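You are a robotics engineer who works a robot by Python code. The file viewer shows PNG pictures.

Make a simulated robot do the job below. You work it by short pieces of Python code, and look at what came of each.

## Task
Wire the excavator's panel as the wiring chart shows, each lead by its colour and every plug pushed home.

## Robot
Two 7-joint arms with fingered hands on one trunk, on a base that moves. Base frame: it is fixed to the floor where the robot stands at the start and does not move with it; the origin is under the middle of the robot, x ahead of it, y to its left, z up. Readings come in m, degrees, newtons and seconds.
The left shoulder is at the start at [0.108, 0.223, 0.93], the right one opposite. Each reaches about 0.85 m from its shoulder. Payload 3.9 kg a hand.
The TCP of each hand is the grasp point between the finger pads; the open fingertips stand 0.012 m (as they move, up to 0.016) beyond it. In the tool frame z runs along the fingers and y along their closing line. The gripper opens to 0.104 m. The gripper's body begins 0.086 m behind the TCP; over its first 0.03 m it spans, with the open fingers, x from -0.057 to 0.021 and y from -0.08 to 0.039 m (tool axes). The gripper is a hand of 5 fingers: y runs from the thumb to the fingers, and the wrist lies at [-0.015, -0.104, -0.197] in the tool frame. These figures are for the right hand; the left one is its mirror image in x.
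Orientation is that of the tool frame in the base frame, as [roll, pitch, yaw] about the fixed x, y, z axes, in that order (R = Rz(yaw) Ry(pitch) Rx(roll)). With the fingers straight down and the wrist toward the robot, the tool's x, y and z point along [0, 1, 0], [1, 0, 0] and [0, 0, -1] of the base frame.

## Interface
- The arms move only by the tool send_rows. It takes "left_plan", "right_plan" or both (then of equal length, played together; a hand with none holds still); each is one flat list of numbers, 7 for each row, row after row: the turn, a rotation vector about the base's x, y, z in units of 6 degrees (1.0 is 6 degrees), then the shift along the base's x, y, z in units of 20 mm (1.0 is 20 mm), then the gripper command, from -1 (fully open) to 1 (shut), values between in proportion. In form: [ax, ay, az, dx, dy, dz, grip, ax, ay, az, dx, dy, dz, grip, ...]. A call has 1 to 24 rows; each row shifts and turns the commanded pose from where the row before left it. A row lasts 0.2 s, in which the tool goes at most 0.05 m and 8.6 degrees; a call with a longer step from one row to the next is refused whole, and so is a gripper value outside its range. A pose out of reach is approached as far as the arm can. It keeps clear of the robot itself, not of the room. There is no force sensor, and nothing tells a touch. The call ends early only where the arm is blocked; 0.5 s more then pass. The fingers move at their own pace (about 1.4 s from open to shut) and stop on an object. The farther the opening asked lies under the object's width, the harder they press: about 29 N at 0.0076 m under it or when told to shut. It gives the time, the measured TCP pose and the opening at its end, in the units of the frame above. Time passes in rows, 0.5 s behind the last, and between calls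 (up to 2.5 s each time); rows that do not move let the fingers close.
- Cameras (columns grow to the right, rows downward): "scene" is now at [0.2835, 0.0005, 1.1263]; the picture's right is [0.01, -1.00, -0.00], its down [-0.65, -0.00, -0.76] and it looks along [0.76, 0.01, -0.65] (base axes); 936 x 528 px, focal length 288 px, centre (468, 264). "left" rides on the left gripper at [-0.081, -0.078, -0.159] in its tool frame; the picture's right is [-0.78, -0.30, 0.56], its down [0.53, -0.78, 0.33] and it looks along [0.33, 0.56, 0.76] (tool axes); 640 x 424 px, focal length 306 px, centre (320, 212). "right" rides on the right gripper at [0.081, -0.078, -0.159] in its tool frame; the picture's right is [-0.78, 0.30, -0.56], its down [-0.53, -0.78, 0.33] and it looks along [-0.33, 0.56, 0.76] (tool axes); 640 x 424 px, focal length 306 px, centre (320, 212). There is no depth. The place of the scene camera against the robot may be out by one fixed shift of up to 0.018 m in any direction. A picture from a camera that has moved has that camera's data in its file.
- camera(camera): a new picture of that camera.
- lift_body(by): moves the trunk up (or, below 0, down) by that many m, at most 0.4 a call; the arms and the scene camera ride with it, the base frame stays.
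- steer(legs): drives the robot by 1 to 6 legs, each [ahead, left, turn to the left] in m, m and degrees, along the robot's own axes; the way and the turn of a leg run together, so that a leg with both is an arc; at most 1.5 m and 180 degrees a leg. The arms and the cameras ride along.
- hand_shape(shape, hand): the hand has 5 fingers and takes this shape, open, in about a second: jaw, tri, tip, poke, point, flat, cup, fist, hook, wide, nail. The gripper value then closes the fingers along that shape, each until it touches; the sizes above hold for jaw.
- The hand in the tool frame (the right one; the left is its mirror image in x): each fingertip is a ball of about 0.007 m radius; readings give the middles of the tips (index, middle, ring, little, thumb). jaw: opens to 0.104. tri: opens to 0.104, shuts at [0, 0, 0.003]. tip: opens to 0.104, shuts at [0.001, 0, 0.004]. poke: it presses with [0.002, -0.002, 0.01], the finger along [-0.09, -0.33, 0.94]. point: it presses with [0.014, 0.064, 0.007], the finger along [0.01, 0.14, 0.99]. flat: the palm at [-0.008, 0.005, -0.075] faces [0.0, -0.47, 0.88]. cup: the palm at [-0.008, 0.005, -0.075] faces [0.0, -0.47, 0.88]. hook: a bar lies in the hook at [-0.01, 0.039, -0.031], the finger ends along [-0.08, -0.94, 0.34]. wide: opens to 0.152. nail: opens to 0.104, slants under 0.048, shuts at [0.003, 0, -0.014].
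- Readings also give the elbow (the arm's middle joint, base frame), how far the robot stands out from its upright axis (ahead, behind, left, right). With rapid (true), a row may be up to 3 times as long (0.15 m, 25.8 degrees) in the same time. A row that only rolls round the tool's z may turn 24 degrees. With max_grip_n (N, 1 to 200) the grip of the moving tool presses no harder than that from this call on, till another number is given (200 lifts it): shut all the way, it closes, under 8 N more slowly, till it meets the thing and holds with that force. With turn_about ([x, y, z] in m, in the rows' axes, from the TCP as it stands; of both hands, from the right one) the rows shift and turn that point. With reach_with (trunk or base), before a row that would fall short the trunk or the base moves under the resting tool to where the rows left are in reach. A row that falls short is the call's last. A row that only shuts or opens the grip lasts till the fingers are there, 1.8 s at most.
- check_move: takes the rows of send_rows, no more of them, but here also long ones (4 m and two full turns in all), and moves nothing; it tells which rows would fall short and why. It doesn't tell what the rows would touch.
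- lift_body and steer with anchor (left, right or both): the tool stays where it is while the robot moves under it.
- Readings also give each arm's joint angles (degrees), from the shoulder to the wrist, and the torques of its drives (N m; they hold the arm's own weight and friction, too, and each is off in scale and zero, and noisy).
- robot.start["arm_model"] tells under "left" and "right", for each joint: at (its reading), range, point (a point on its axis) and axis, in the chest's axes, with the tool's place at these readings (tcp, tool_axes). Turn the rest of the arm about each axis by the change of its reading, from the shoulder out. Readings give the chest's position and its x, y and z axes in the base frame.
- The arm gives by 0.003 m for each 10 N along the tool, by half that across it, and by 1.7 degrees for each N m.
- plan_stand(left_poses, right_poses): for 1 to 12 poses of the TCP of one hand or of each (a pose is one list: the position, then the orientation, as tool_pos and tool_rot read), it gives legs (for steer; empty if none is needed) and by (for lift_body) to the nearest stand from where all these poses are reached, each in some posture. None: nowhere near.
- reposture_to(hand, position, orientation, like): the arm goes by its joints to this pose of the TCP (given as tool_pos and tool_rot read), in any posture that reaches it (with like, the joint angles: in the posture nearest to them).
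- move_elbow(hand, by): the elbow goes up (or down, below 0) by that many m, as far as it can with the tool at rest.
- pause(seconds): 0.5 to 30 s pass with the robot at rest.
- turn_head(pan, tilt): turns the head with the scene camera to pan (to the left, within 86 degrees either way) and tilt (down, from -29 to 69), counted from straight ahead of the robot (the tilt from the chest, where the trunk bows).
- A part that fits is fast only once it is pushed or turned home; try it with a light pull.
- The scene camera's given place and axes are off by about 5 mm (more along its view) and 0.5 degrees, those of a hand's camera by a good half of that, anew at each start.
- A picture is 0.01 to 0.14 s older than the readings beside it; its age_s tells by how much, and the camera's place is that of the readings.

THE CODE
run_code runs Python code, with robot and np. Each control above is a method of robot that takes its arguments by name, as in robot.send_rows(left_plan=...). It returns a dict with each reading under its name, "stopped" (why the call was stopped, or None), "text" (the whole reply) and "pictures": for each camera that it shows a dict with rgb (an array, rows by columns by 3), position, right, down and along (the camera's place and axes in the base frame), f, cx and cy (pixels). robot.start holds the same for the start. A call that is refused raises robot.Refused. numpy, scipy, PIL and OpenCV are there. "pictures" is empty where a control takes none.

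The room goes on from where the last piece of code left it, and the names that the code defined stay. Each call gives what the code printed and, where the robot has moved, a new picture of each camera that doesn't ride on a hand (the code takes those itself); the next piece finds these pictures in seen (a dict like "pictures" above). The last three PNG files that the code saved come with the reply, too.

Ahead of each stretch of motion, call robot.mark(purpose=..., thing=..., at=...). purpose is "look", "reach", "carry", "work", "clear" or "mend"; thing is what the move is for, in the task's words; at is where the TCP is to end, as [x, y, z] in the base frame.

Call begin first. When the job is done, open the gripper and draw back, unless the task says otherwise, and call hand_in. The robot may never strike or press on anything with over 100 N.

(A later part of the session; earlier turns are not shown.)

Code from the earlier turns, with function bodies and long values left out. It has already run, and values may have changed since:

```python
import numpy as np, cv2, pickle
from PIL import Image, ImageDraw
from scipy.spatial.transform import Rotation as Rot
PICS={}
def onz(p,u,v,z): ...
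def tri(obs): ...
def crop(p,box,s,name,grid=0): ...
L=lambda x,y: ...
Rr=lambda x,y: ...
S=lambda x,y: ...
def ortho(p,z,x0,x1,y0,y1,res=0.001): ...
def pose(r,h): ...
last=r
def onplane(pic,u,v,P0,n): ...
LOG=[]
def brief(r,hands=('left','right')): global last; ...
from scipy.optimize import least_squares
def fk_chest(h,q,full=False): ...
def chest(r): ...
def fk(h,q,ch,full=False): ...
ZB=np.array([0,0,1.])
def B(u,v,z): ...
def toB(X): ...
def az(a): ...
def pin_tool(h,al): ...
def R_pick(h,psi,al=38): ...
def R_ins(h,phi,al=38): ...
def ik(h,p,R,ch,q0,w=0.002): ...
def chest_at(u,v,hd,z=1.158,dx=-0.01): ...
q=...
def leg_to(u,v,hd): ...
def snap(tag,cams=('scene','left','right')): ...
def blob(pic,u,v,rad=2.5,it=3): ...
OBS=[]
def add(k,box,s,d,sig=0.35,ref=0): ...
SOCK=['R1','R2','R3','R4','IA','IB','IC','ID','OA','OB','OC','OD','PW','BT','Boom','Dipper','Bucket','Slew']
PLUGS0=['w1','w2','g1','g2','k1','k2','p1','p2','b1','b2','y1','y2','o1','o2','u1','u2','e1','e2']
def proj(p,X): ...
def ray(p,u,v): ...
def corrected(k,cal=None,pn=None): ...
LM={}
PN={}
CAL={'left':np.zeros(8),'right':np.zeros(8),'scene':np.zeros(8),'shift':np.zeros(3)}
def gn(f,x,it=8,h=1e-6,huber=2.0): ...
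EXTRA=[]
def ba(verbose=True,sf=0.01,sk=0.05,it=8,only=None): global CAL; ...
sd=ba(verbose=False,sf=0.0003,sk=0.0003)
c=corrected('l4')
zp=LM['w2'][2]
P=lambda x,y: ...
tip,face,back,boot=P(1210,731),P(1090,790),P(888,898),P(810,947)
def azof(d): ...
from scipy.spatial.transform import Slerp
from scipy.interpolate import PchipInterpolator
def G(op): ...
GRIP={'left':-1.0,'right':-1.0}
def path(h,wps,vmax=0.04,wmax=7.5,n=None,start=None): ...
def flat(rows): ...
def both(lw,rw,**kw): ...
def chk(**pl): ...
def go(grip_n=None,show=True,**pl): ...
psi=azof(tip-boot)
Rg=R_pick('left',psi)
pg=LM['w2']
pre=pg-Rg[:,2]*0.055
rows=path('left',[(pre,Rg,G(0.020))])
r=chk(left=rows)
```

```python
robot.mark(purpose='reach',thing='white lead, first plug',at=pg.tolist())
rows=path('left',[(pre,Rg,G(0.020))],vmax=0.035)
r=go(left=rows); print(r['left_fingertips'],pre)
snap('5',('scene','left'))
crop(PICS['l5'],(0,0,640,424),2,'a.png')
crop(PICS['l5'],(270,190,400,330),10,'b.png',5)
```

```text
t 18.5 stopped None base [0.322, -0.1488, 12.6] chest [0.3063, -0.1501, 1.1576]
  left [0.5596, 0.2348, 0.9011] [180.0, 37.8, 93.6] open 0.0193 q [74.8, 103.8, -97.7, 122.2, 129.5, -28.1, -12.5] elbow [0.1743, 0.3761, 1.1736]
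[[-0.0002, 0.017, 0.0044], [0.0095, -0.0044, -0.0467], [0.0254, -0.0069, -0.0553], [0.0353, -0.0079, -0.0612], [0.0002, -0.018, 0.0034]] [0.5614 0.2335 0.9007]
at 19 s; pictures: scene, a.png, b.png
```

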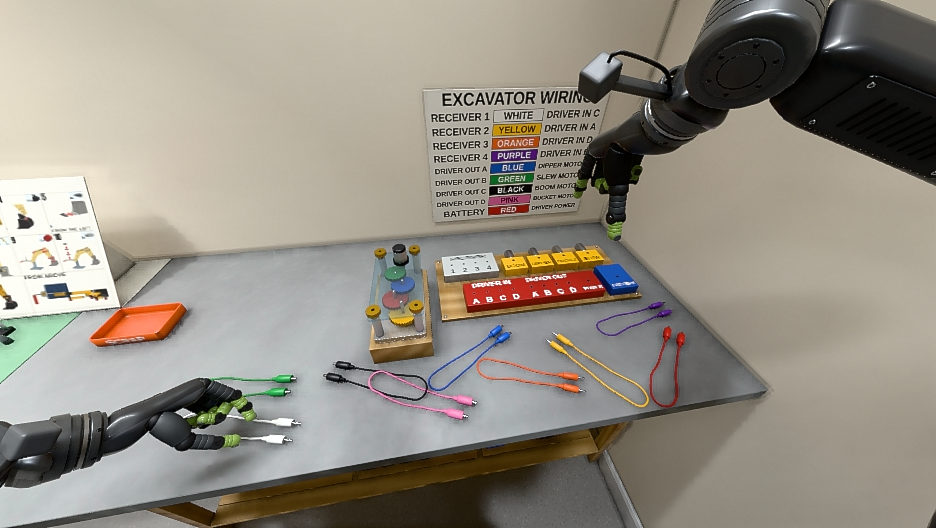

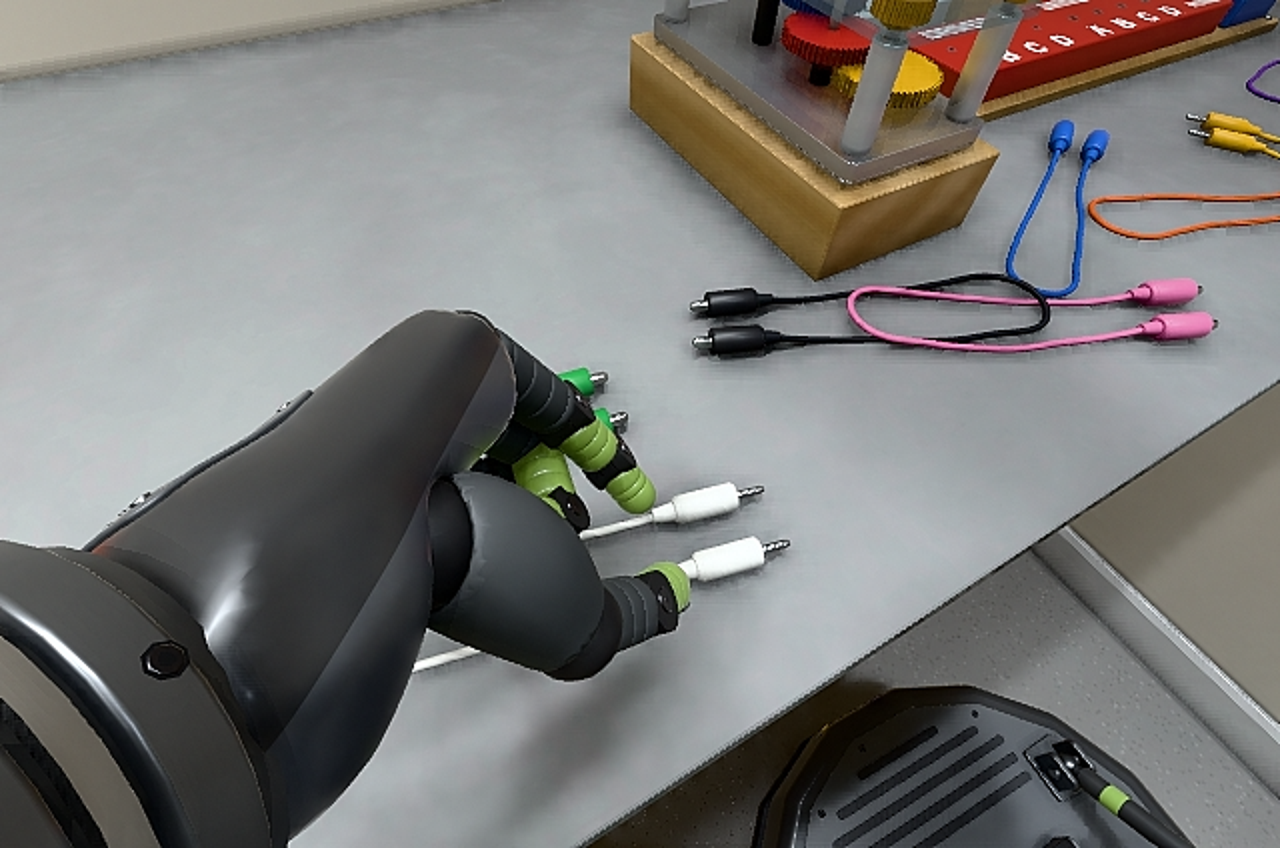

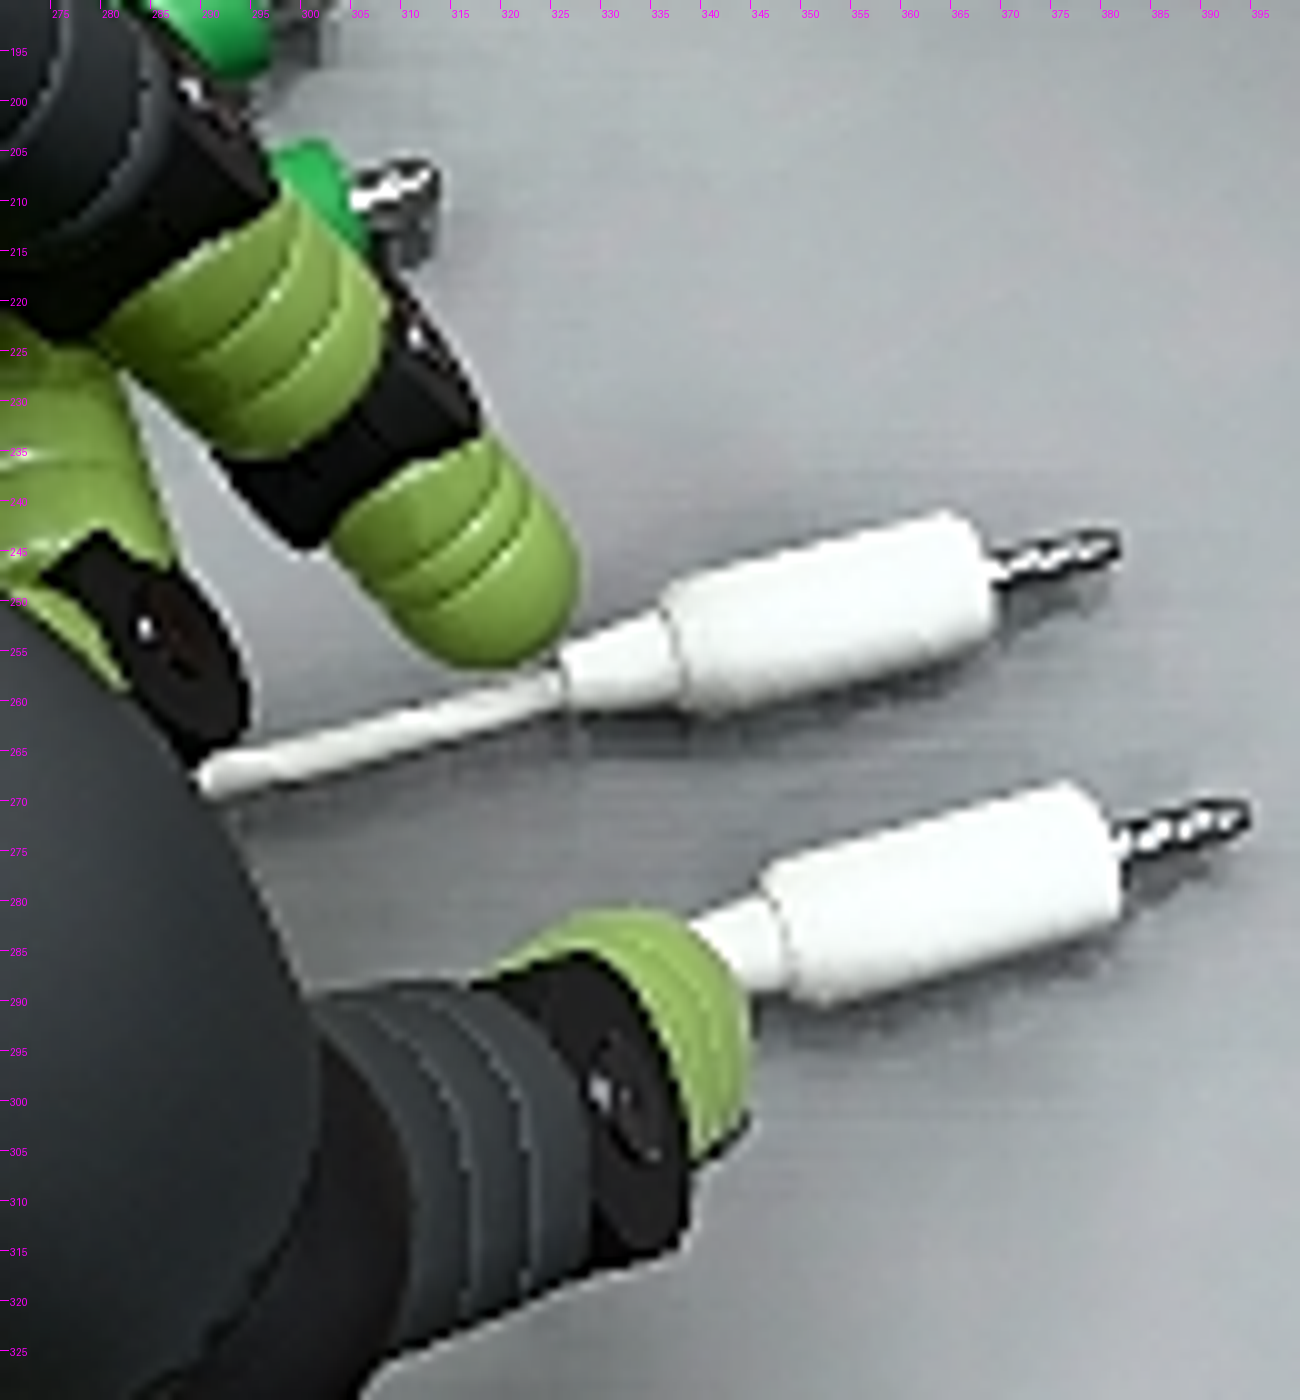

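```python
def camtool(k,st):
    p=PICS[k]; h=p['cam']; t,R=pose(st,h); return R.T@(np.array(p['position'])-t), R.T@np.stack([p['right'],p['down'],p['along']],1)
print(camtool('l5',last)); print(camtool('l0',robot.start)); print(camtool('r0',robot.start)); print(camtool('l4',LOG[-2])); print(camtool('r4',LOG[-2]))
crop(PICS['l5'],(330,45,640,190),5,'a.png',10)
crop(PICS['s5'],(170,370,310,460),10,'b.png',10)
```

```text
(array([-0.0814, -0.0778, -0.1596]), array([[-0.7757,  0.5349,  0.3348],
       [-0.2951, -0.7765,  0.5568],
       [ 0.5578,  0.3332,  0.7602]]))
(array([-0.0808, -0.0773, -0.1571]), array([[-0.7769,  0.5337,  0.3341],
       [-0.2958, -0.7777,  0.5546],
       [ 0.5559,  0.332 ,  0.762 ]]))
(array([ 0.0811, -0.0783, -0.1579]), array([[-0.7761, -0.5343, -0.3349],
       [ 0.2953, -0.7772,  0.5557],
       [-0.5573,  0.3324,  0.7609]]))
(array([-0.0808, -0.0789, -0.1587]), array([[-0.776 ,  0.5345,  0.335 ],
       [-0.2955, -0.7771,  0.5556],
       [ 0.5573,  0.3322,  0.761 ]]))
(array([ 0.0814, -0.0779, -0.1604]), array([[-0.776 , -0.5355, -0.3333],
       [ 0.297 , -0.7765,  0.5557],
       [-0.5564,  0.3322,  0.7616]]))
at 19 s; pictures: a.png, b.png
```

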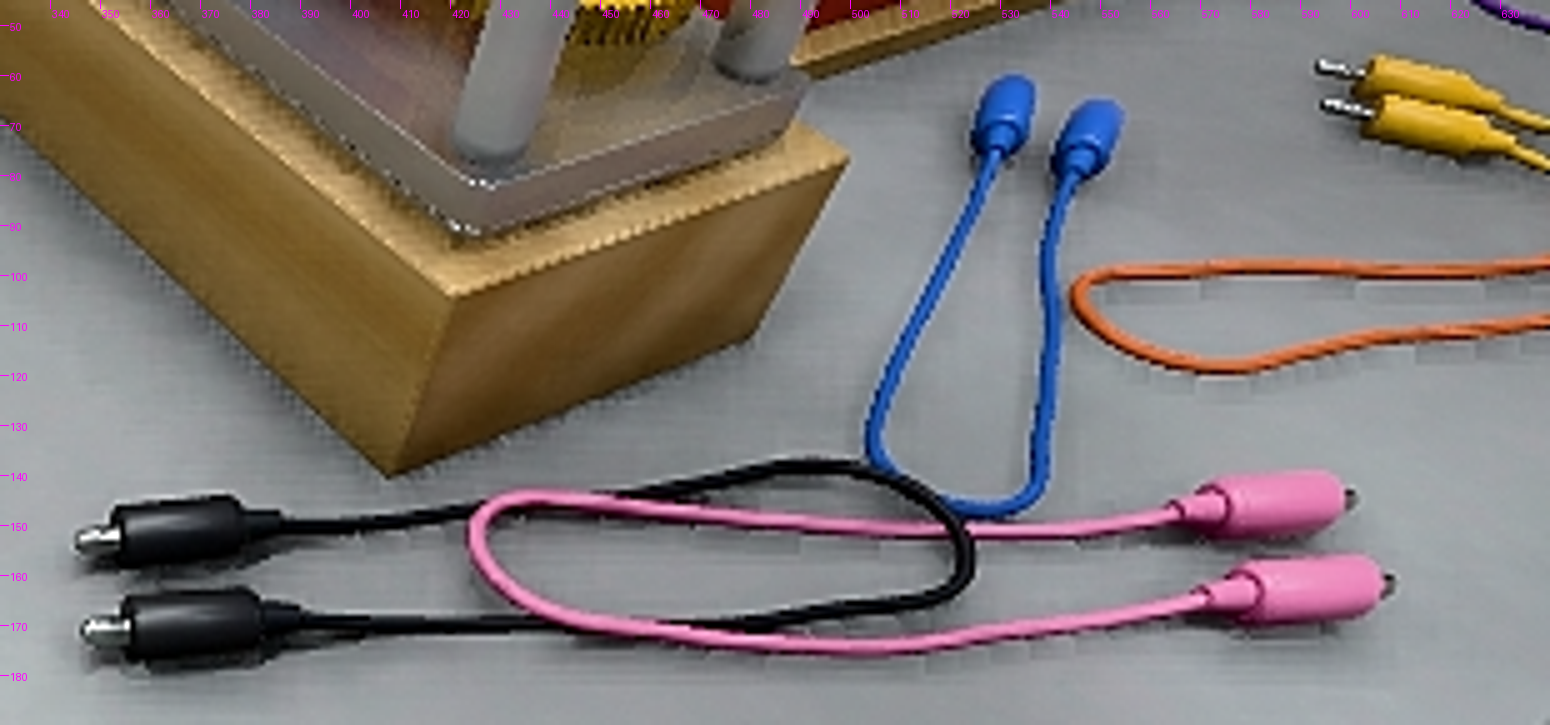

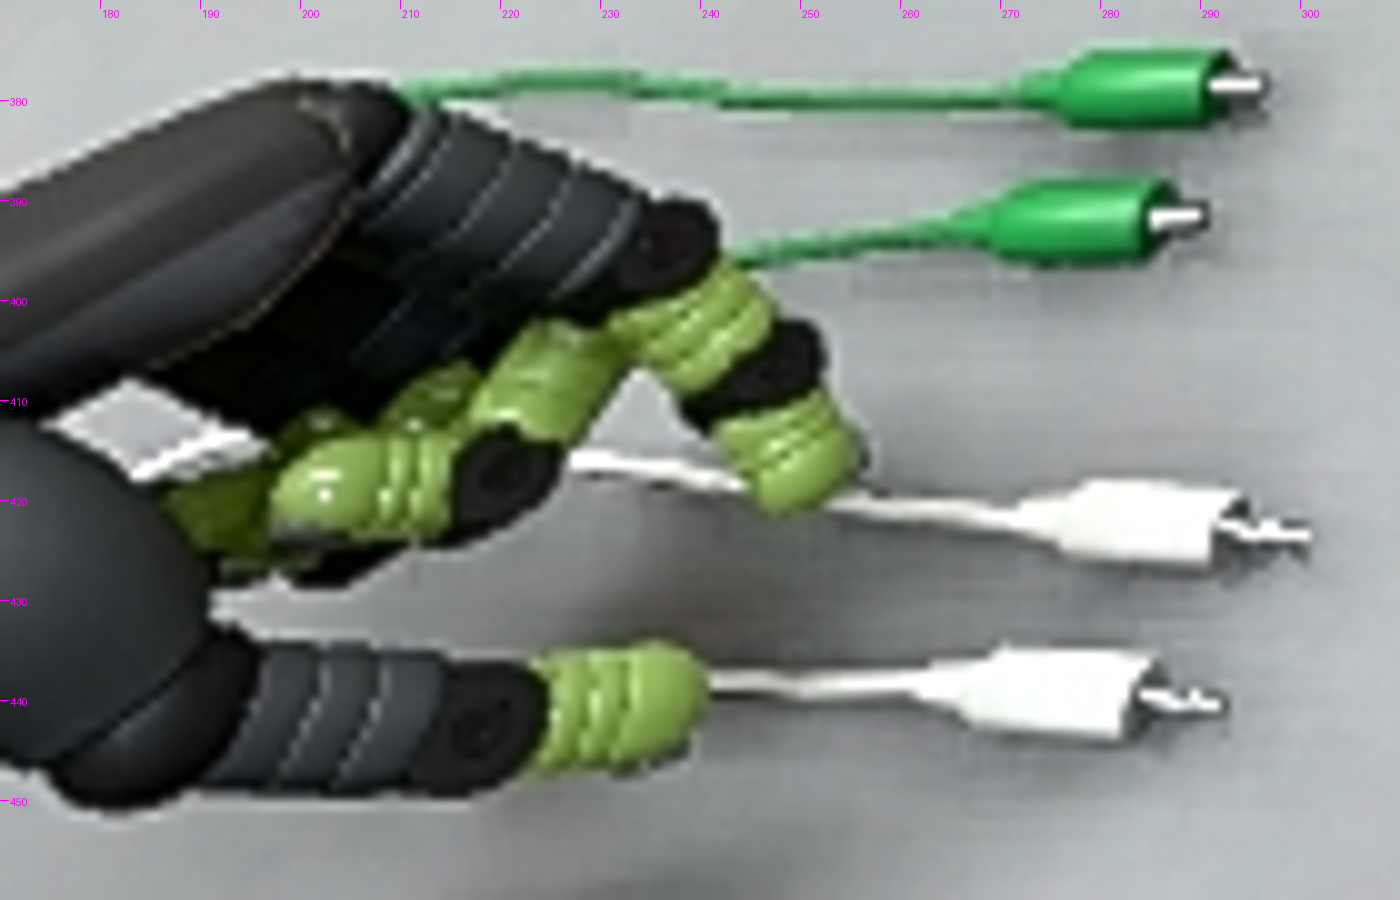

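```python
MOUNT={}
for h,s in (('left',1),('right',-1)):
    M=np.array([[-0.7761,0.5345*s,0.3345*s],[-0.2958*s,-0.7771,0.5557],[0.5570*s,0.3323,0.7612]]); u,_,vt=np.linalg.svd(M)
    MOUNT[h]=(np.array([-0.0811*s,-0.0781,-0.1588]),u@vt)
def camT(h,cal=None):
    cal=CAL if cal is None else cal; t,M=MOUNT[h]; c=cal[h]; R=M@Rot.from_rotvec(c[3:6]).as_matrix()
    return dict(position=t+M@c[:3],right=R[:,0],down=R[:,1],along=R[:,2],f=306.2,cx=320.,cy=212.)
def toolof(k):
    c=corrected(k); h=c['cam']; t=camT(h); Rc=np.stack([c['right'],c['down'],c['along']],1); Rt=np.stack([t['right'],t['down'],t['along']],1)
    R=Rc@Rt.T; return c['position']-R@t['position'],R
add('l5',(270,190),10,dict(w1=(828,612),w2=(940,891)),0.3)
add('l5',(330,45),5,dict(k1=(181,530),k2=(194,624),p1=(1270,504),p2=(1306,591),b1=(1003,114),b2=(1088,138),y1=(1420,83),y2=(1424,125)),0.4)
add('s5',(170,370),10,dict(g1=(1145,88),g2=(1081,222),w1=(1153,522),w2=(1062,693)),0.3)
for k in PICS: PICS[k]['cam']={'s':'scene','l':'left','r':'right'}[k[0]]
print(proj(camT('left'),[-0.0002,0.017,0.0044]),proj(camT('left'),[0.0002,-0.018,0.0034]))
print(proj(corrected('s5'),pose(last,'left')[0]+pose(last,'left')[1]@[-0.0002,0.017,0.0044]),proj(corrected('s5'),pose(last,'left')[0]+pose(last,'left')[1]@[0.0002,-0.018,0.0034]))
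sd=ba(sf=0.0003,sk=0.0003)
print(proj(camT('left'),[-0.0002,0.017,0.0044]),proj(camT('left'),[0.0002,-0.018,0.0034]))
t,R=toolof('l5')
print(proj(corrected('s5'),t+R@[-0.0002,0.017,0.0044]),proj(corrected('s5'),t+R@[0.0002,-0.018,0.0034]))
print(toB(LM['w2']),sd['w2'],R.T@(LM['w2']-t),R.T@(LM['w1']-t),t,pose(last,'left')[0])
c=corrected('l5'); P=lambda x,y:onz(c,270+x/10,190+y/10,LM['w2'][2])
print(azof(P(1250,812)-P(785,935)),azof(P(1120,542)-P(562,682)),azof(R[:,2]))
```

```text
[319.5827 245.835 ] [334.7462 293.5661]
[250.5607 417.1026] [234.4453 441.673 ]
chi2 87.0 dof 221
left [-0.7  1.2 -4.2] [ 0.17  0.1  -0.35] [-0. -0.] sd [1.5 1.8 1.8] [0.1  0.12 0.13] [0.0003 0.0003]
right [-1.  -2.8  3.8] [-0.12 -0.11 -0.4 ] [ 0. -0.] sd [1.7 1.8 1.8] [0.14 0.12 0.12] [0.0003 0.0003]
scene [-3.3  1.2 -4.2] [-0.35  0.3   0.21] [-0. -0.] sd [4.1 4.2 4.2] [0.12 0.14 0.11] [0.0003 0.0003]
shift [-0.0136  0.0006  0.0039]
l0 rms 0.21 pn [-0.3 -0.2  0.4] [-0.01 -0.06 -0.02] []
l4 rms 0.14 pn [ 0.   0.1 -0.2] [-0.    0.04  0.04] []
l5 rms 0.22 pn [ 0.1  0.  -0.1] [-0.01 -0.01 -0.01] []
r0 rms 0.28 pn [0.1 0.2 0.3] [ 0.01 -0.04  0.  ] [('p1', array([1.2, 0.3]))]
r4 rms 0.12 pn [ 0.1 -0.1 -0.4] [-0.04  0.05  0.02] []
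s0 rms 0.17 pn [ 0.3  0.  -0.1] [-0.03  0.   -0.  ] []
s4 rms 0.13 pn [-0.3 -0.2  0.1] [ 0.01  0.   -0.  ] []
s5 rms 0.12 pn [-0.   0.1  0. ] [ 0.02  0.01 -0.  ] []
[320.2755 245.8092] [335.531  293.5081]
[250.9472 416.5837] [234.9203 441.1115]
[0.5976 0.0222 0.858 ] [0.0021 0.0014 0.0014] [-0.0012  0.0011  0.0565] [-0.0013  0.027   0.0567] [0.5602 0.2353 0.9019] [0.5596 0.2348 0.9011]
-104.48369526174199 -104.04960946799557 -103.66881291943767
at 19 s; pictures: none, as the robot has not moved
```

```python
def rel(h,wps,**kw):
    """wps: (shift in base frame from present pose, rotation (Rot or None), grip)"""
    p0,R0=pose(last,h)
    return path(h,[(p0+np.array(w[0]),R0 if w[1] is None else w[1].as_matrix()@R0)+tuple(w[2:]) for w in wps],**kw)
t,R=toolof('l5')
d=R@(R.T@(LM['w2']-t)-[0.0009,0.0025,0.0052]); print(d)
rows=rel('left',[(d-az(-104)*0.012+ZB*0.004,None,None,0.02),(d,None,None,0.007)])
print(rows.round(2))
r=go(left=rows); print(r['left_fingertips'],r['left_joint torques'])
snap('6',('scene','left'))
crop(PICS['l6'],(270,200,390,320),9,'a.png',5)
crop(PICS['s6'],(220,385,320,460),11,'b.png',10)
```

```text
[ 0.0008 -0.0331 -0.0393]
[[ 0.    0.    0.    0.   -0.31 -0.64  0.62]
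 [ 0.    0.    0.    0.   -0.5  -0.89  0.62]
 [ 0.    0.    0.    0.   -0.4  -0.31  0.62]
 [ 0.    0.    0.    0.02 -0.32 -0.11  0.62]
 [ 0.    0.    0.    0.01 -0.12 -0.01  0.62]]
t 19.9 stopped None base [0.322, -0.1488, 12.6] chest [0.3063, -0.1502, 1.1576]
  left [0.5593, 0.2018, 0.862] [180.0, 37.7, 93.6] open 0.0196 q [69.9, 99.2, -101.6, 124.8, 124.6, -17.3, -10.9] elbow [0.1952, 0.3878, 1.1635]
[[0.0005, 0.0153, 0.0041], [0.0095, -0.0044, -0.0467], [0.0254, -0.0069, -0.0553], [0.0353, -0.0079, -0.0612], [0.0002, -0.018, 0.0034]] [2.12, 3.91, 3.69, 1.41, 0.02, 0.39, -0.1]
at 20 s; pictures: scene, a.png, b.png
```

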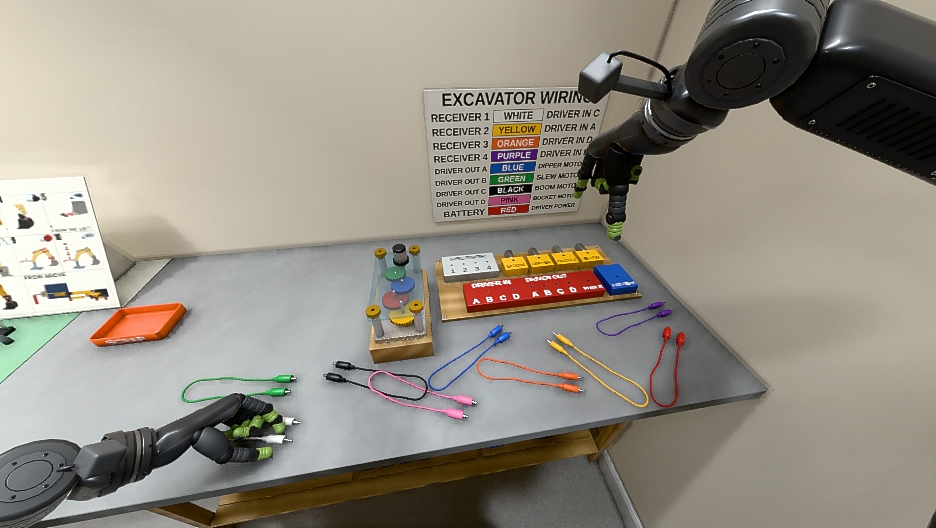

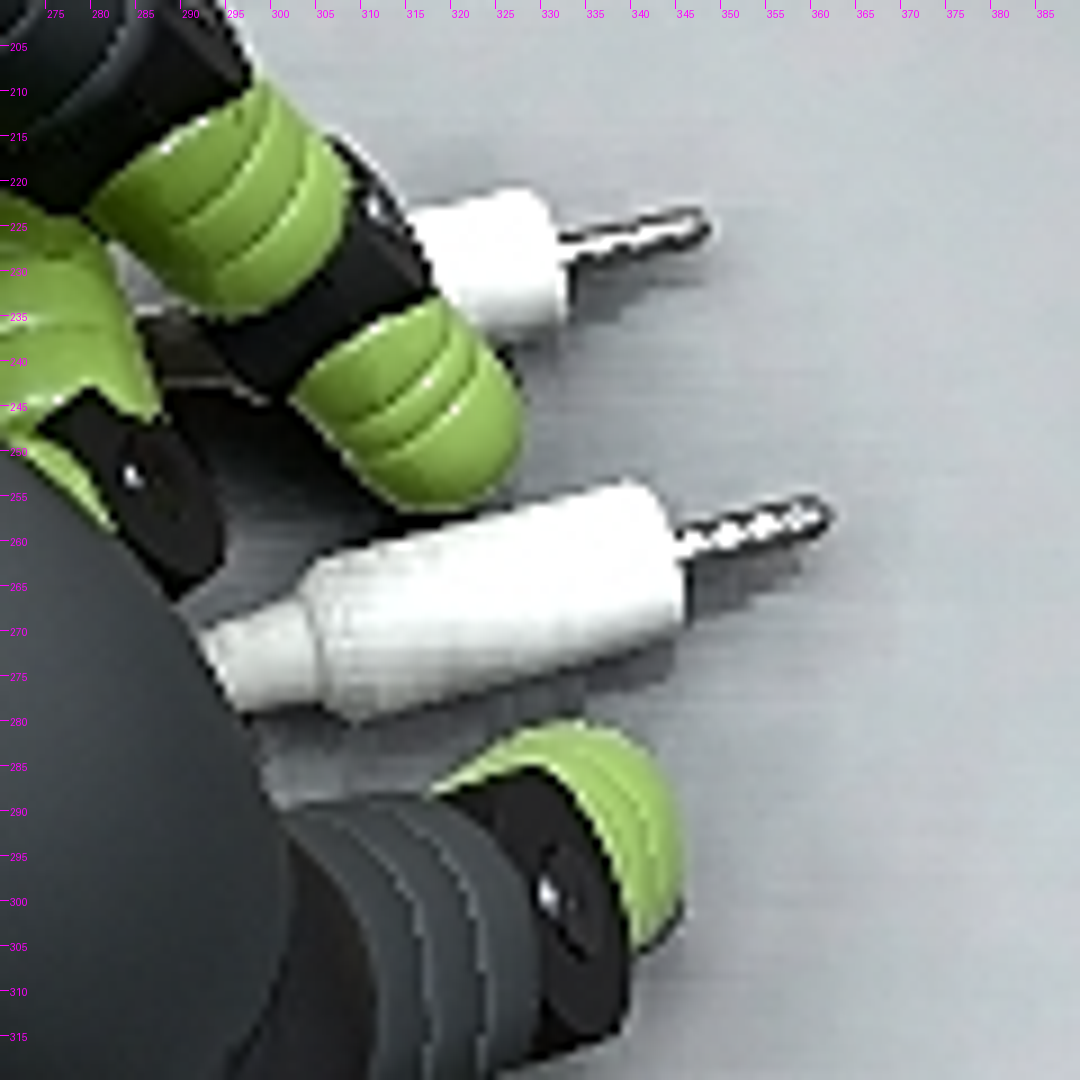

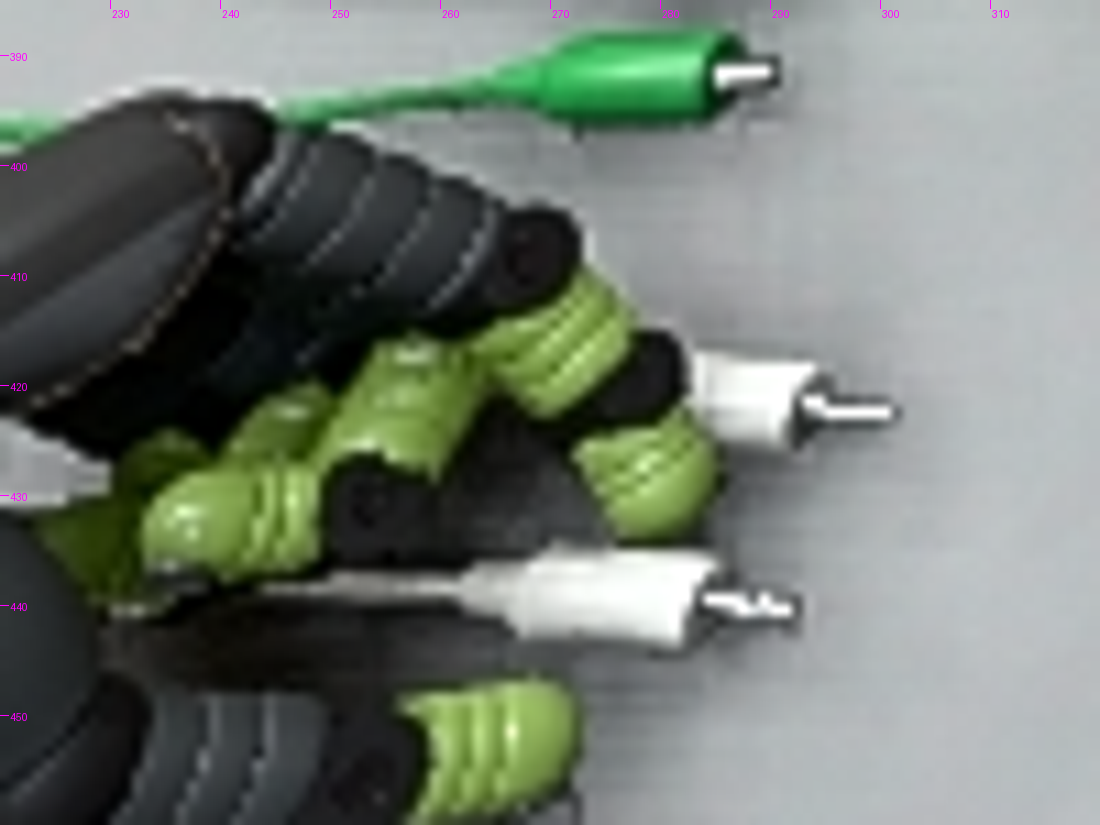

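```python
r=go(left=np.array([[0,0,0,0,0,0,1.0]]),grip_n=25); print(r['left_fingertips'])
snap('7',('left',))
robot.mark(purpose='carry',thing='white lead',at=B(0.8,-0.3,1.36).tolist())
r=go(left=rel('left',[(ZB*0.035,None,None,0.015)])); print(r['left_fingertips'])
snap('8',('scene','left'))
a=crop(PICS['l7'],(280,220,380,310),8,'a.png',5); b=crop(PICS['l8'],(280,220,380,310),8,'a.png',5)
def side(ims,name):
    W=sum(i.width for i in ims); H=max(i.height for i in ims); o=Image.new('RGB',(W,H)); x=0
    for i in ims: o.paste(i,(x,0)); x+=i.width
    o.save(name)
side([a,b],'a.png')
crop(PICS['s8'],(160,370,320,460),8,'b.png',10)
```

```text
t 21.0 stopped None base [0.322, -0.1488, 12.6] chest [0.3062, -0.1503, 1.1576]
  left [0.5597, 0.2013, 0.8617] [-179.9, 37.8, 93.6] open 0.0073 q [69.9, 99.0, -101.6, 124.7, 124.5, -17.4, -10.7] elbow [0.1952, 0.3878, 1.1635]
[[-0.001, 0.0097, 0.0053], [0.0095, -0.0044, -0.0467], [0.0254, -0.0069, -0.0553], [0.0353, -0.0079, -0.0612], [-0.0013, -0.0135, 0.0032]]
t 22.3 stopped None base [0.322, -0.1488, 12.6] chest [0.3064, -0.1502, 1.1575]
  left [0.5613, 0.2013, 0.8962] [180.0, 37.7, 93.6] open 0.0065 q [69.7, 102.4, -95.0, 127.8, 120.3, -22.0, -2.6] elbow [0.1813, 0.383, 1.1733]
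[[-0.0034, 0.0068, 0.004], [0.0088, -0.0026, -0.0565], [0.0248, -0.0064, -0.0631], [0.036, -0.0067, -0.069], [-0.0006, -0.0113, 0.0015]]
at 22 s; pictures: scene, a.png, b.png
```

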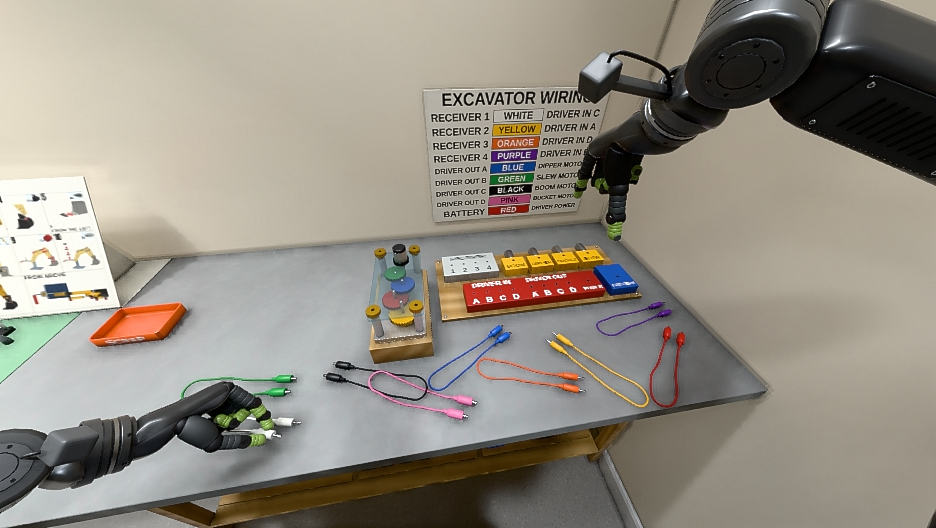

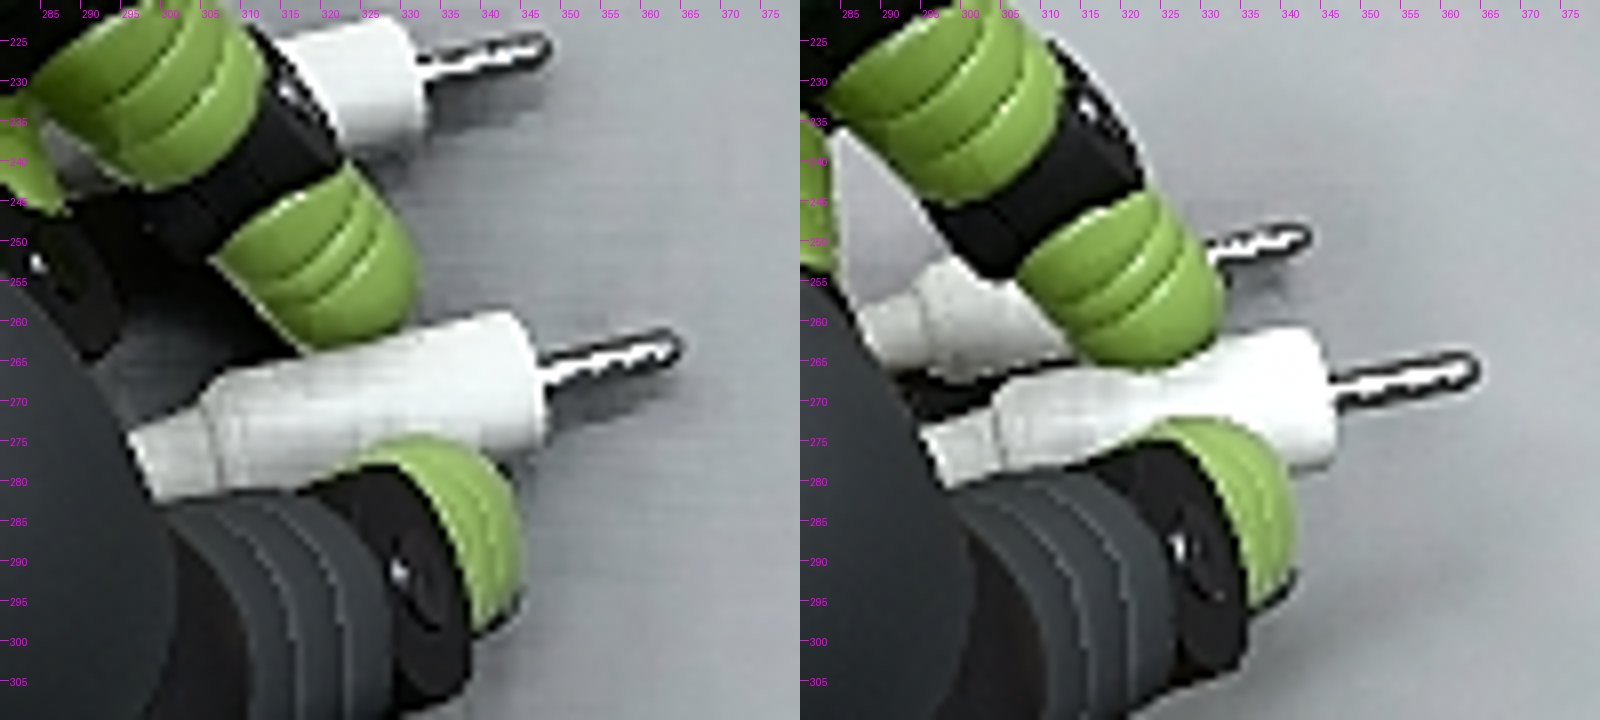

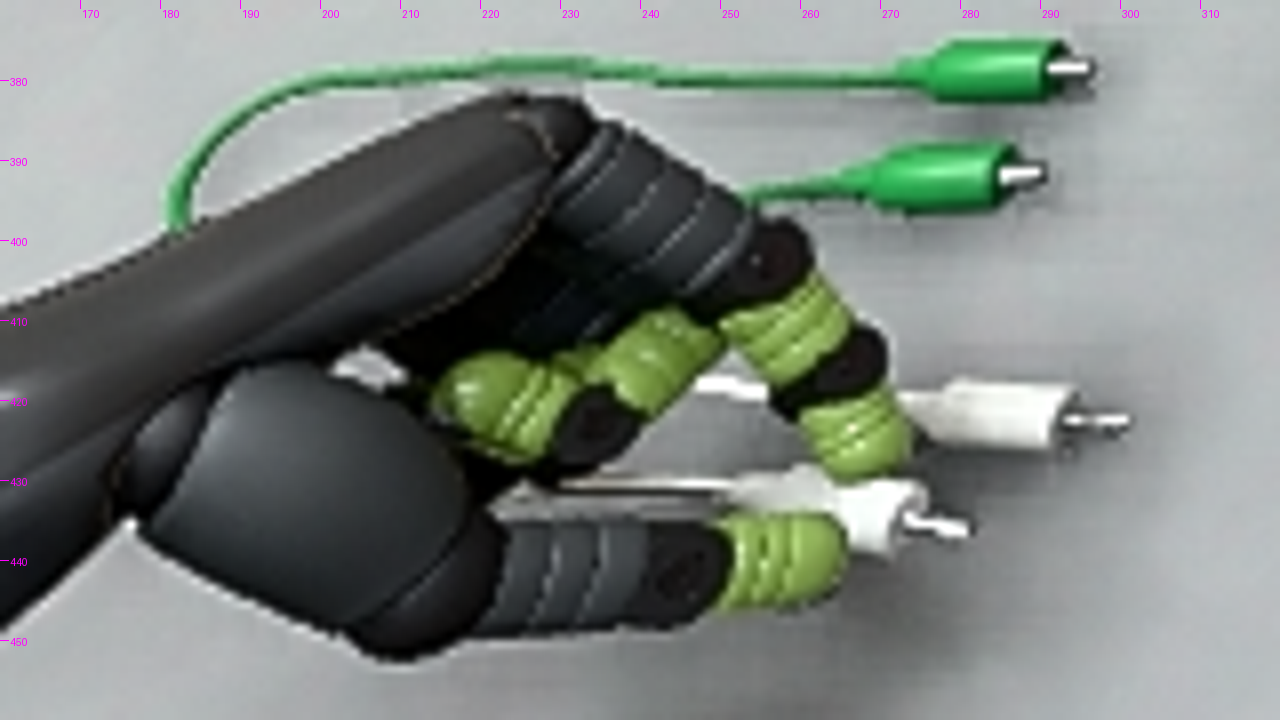

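```python
p0,R0=pose(last,'left')
RiL=R_ins('left',25)
Rm=Slerp([0,1],Rot.from_matrix(np.array([R0,RiL])))
lw=[(B(0.61,0.02,1.10),Rm(0.4).as_matrix()),(B(0.62,-0.02,1.30),Rm(0.85).as_matrix())]
rw=[(B(0.73,-0.44,1.03),R_ins('right',10),G(0.035))]
pl=both(lw,rw,vmax=0.035); print(len(pl['left']))
r=chk(**pl)
rows2=path('left',[(B(0.66,-0.2,1.32),RiL),(B(0.77,-0.36,1.32),RiL)],start=(lw[-1][0],lw[-1][1]),vmax=0.04); print(len(rows2))
r=chk(left=np.vstack([pl['left'][::1],rows2])[:24])
ch=chest(last)
for p,R in [lw[0],lw[1],(B(0.66,-0.2,1.32),RiL),(B(0.77,-0.36,1.32),RiL)]:
    q,e=ik('left',p,R,ch,np.array(last['left_joint angles']) if p is lw[0][0] else q); o=fk('left',q,ch,True); print(q.round(),round(e,3),toB(o[2][3]).round(2),toB(o[2][5]).round(2))
q,e=ik('right',rw[0][0],rw[0][1],ch,np.array(last['right_joint angles'])); o=fk('right',q,ch,True); print(q.round(),round(e,3),toB(o[2][3]).round(2),toB(o[2][5]).round(2))
print(toB(PICS['s8']['position']))
```

```text
17
every row is in reach
left fingertips at the last pose, as now bent (base frame): [[0.604, 0.162, 1.298], [0.572, 0.149, 1.351], [0.574, 0.158, 1.365], [0.577, 0.163, 1.377], [0.589, 0.175, 1.298]]
right fingertips at the last pose, as now bent (base frame): [[0.803, -0.15, 1.028], [0.802, -0.219, 1.066], [0.807, -0.221, 1.083], [0.809, -0.221, 1.096], [0.857, -0.255, 1.029]]
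11
every row is in reach
left fingertips at the last pose, as now bent (base frame): [[0.738, -0.042, 1.318], [0.7, -0.062, 1.363], [0.702, -0.056, 1.379], [0.704, -0.054, 1.393], [0.725, -0.027, 1.319]]
[ 93.  97. -60. 137. 103. -64.  16.] 0.0 [0.31 0.31 1.16] [0.51 0.12 1.27]
[127.  62. -57. 123.  97. -97.   0.] 0.0 [0.46 0.26 1.26] [0.46 0.02 1.45]
[134.  30. -71. 113.  81. -93.   8.] 0.0 [0.53 0.11 1.35] [ 0.48 -0.17  1.45]
[130.   3. -81.  77.  70. -81.  -0.] 0.0 [ 0.56 -0.04  1.35] [ 0.59 -0.33  1.45]
[ 88.  69. -82. 119. 103. -34. -80.] 0.0 [ 0.38 -0.77  1.15] [ 0.6  -0.57  1.16]
[ 0.3816 -0.2558  1.3663]
at 22 s; pictures: scene
```

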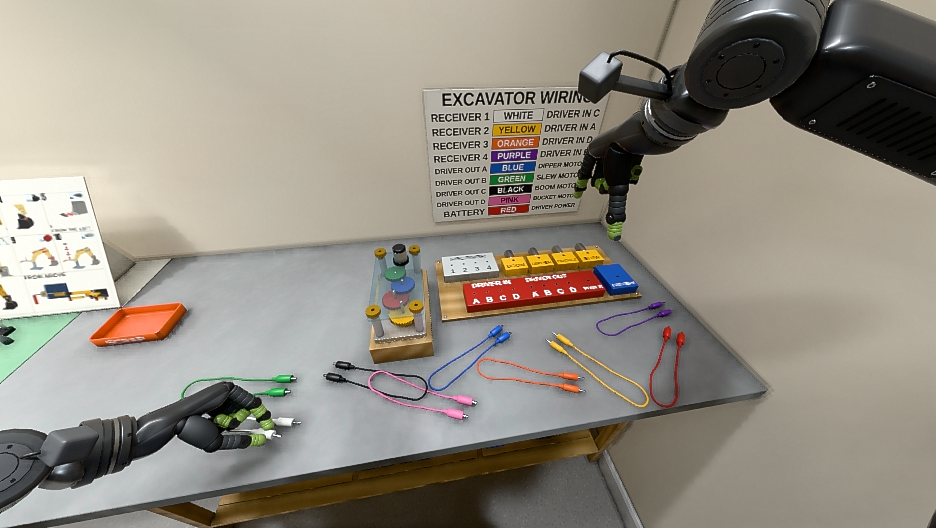

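```python
c=corrected('s4')
for u,v in [(768,391),(700,318),(640,250),(607,222),(300,251),(400,455),(100,518)]: print(toB(onz(c,u,v,0.852)))
c=corrected('r4'); print(toB(onz(c,758/2,720/2,0.852)),toB(onz(c,748/2,840/2,0.852)))
def elbow_circle(h,p,R,ch):
    o=fk(h,last[h+'_joint angles'],ch,True); S=o[2][1]; p1,R1=o[0],o[1]; W0=o[2][5]; W=p+R@(R1.T@(W0-p1))
    E0=o[2][3]; a=np.linalg.norm(E0-S); b=np.linalg.norm(W0-E0); d=np.linalg.norm(W-S); n=(W-S)/d
    x=(a*a-b*b+d*d)/(2*d); rr=np.sqrt(max(a*a-x*x,0)); dn=-ZB-n*(-ZB@n); dn/=np.linalg.norm(dn); ou=np.cross(dn,n)*(-1 if h=='left' else 1)
    return [toB(S+n*x+rr*(dn*np.cos(t)+ou*np.sin(t))).round(2) for t in np.radians([0,30,60,90,120])]
print(elbow_circle('right',*pose(last,'right'),ch),toB(last['right_elbow']))
print(elbow_circle('right',rw[0][0],rw[0][1],ch))
```

```text
[ 0.5261 -0.8474  0.852 ]
[ 0.7009 -0.8609  0.852 ]
[ 0.9651 -0.8915  0.852 ]
[ 1.1326 -0.8817  0.852 ]
[1.1369 0.1209 0.852 ]
[ 0.5419 -0.1743  0.852 ]
[0.5382 0.2282 0.852 ]
[ 0.7279 -0.8509  0.852 ] [ 0.6316 -0.8569  0.852 ]
[array([ 0.58, -0.5 ,  1.07]), array([ 0.55, -0.62,  1.09]), array([ 0.48, -0.7 ,  1.17]), array([ 0.41, -0.73,  1.27]), array([ 0.35, -0.69,  1.38])] [ 0.416  -0.7348  1.271 ]
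[array([ 0.46, -0.52,  0.9 ]), array([ 0.42, -0.65,  0.93]), array([ 0.39, -0.74,  1.03]), array([ 0.38, -0.77,  1.16]), array([ 0.38, -0.73,  1.29])]
at 22 s; pictures: none, as the robot has not moved
```

```python
robot.mark(purpose='reach',thing='white lead, second plug',at=rw[0][0].tolist())
r=robot.move_elbow(hand='right',by=-0.16); brief(r,('right',))
robot.mark(purpose='carry',thing='white lead',at=B(0.64,-0.02,1.32).tolist())
lw=[(B(0.61,0.02,1.10),Rm(0.4).as_matrix()),(B(0.64,-0.02,1.32),Rm(0.85).as_matrix())]
pl=both(lw,rw,vmax=0.035)
r=go(**pl); print(toB(r['right_elbow']),r['stands out'],r['left_fingertips'])
snap('9')
crop(PICS['l9'],(0,0,640,424),2,'a.png')
crop(PICS['r9'],(0,0,640,424),2,'b.png')
```

```text
t 24.0 stopped None base [0.322, -0.1488, 12.6] chest [0.3061, -0.152, 1.159]
  right [0.8101, -0.2632, 1.1709] [-180.0, -0.1, 102.4] open 0.104 q [91.5, 45.3, -45.0, 112.1, 70.2, -112.8, 52.3] elbow [0.6771, -0.5253, 1.1677]
t 28.6 stopped None base [0.322, -0.1488, 12.6] chest [0.3062, -0.1521, 1.1596]
  left [0.6159, 0.1722, 1.3214] [173.1, -38.9, 53.2] open 0.0 q [118.3, 56.1, -44.7, 117.2, 92.3, -104.0, -2.3] elbow [0.4067, 0.3709, 1.2566]
  right [0.8291, -0.2033, 1.03] [179.6, 52.1, -153.1] open 0.0365 q [62.8, 65.1, -52.8, 119.6, 94.9, -44.2, -77.1] elbow [0.5915, -0.6134, 1.0936]
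[ 0.381  -0.7622  1.0936] [0.505, 0.382, 0.566, 0.59] [[-0.0031, -0.0055, 0.0009], [0.01, -0.0039, -0.0479], [0.0249, -0.0072, -0.0557], [0.0362, -0.008, -0.0617], [0.0067, 0.0009, 0.0008]]
at 30 s; pictures: scene, a.png, b.png
```

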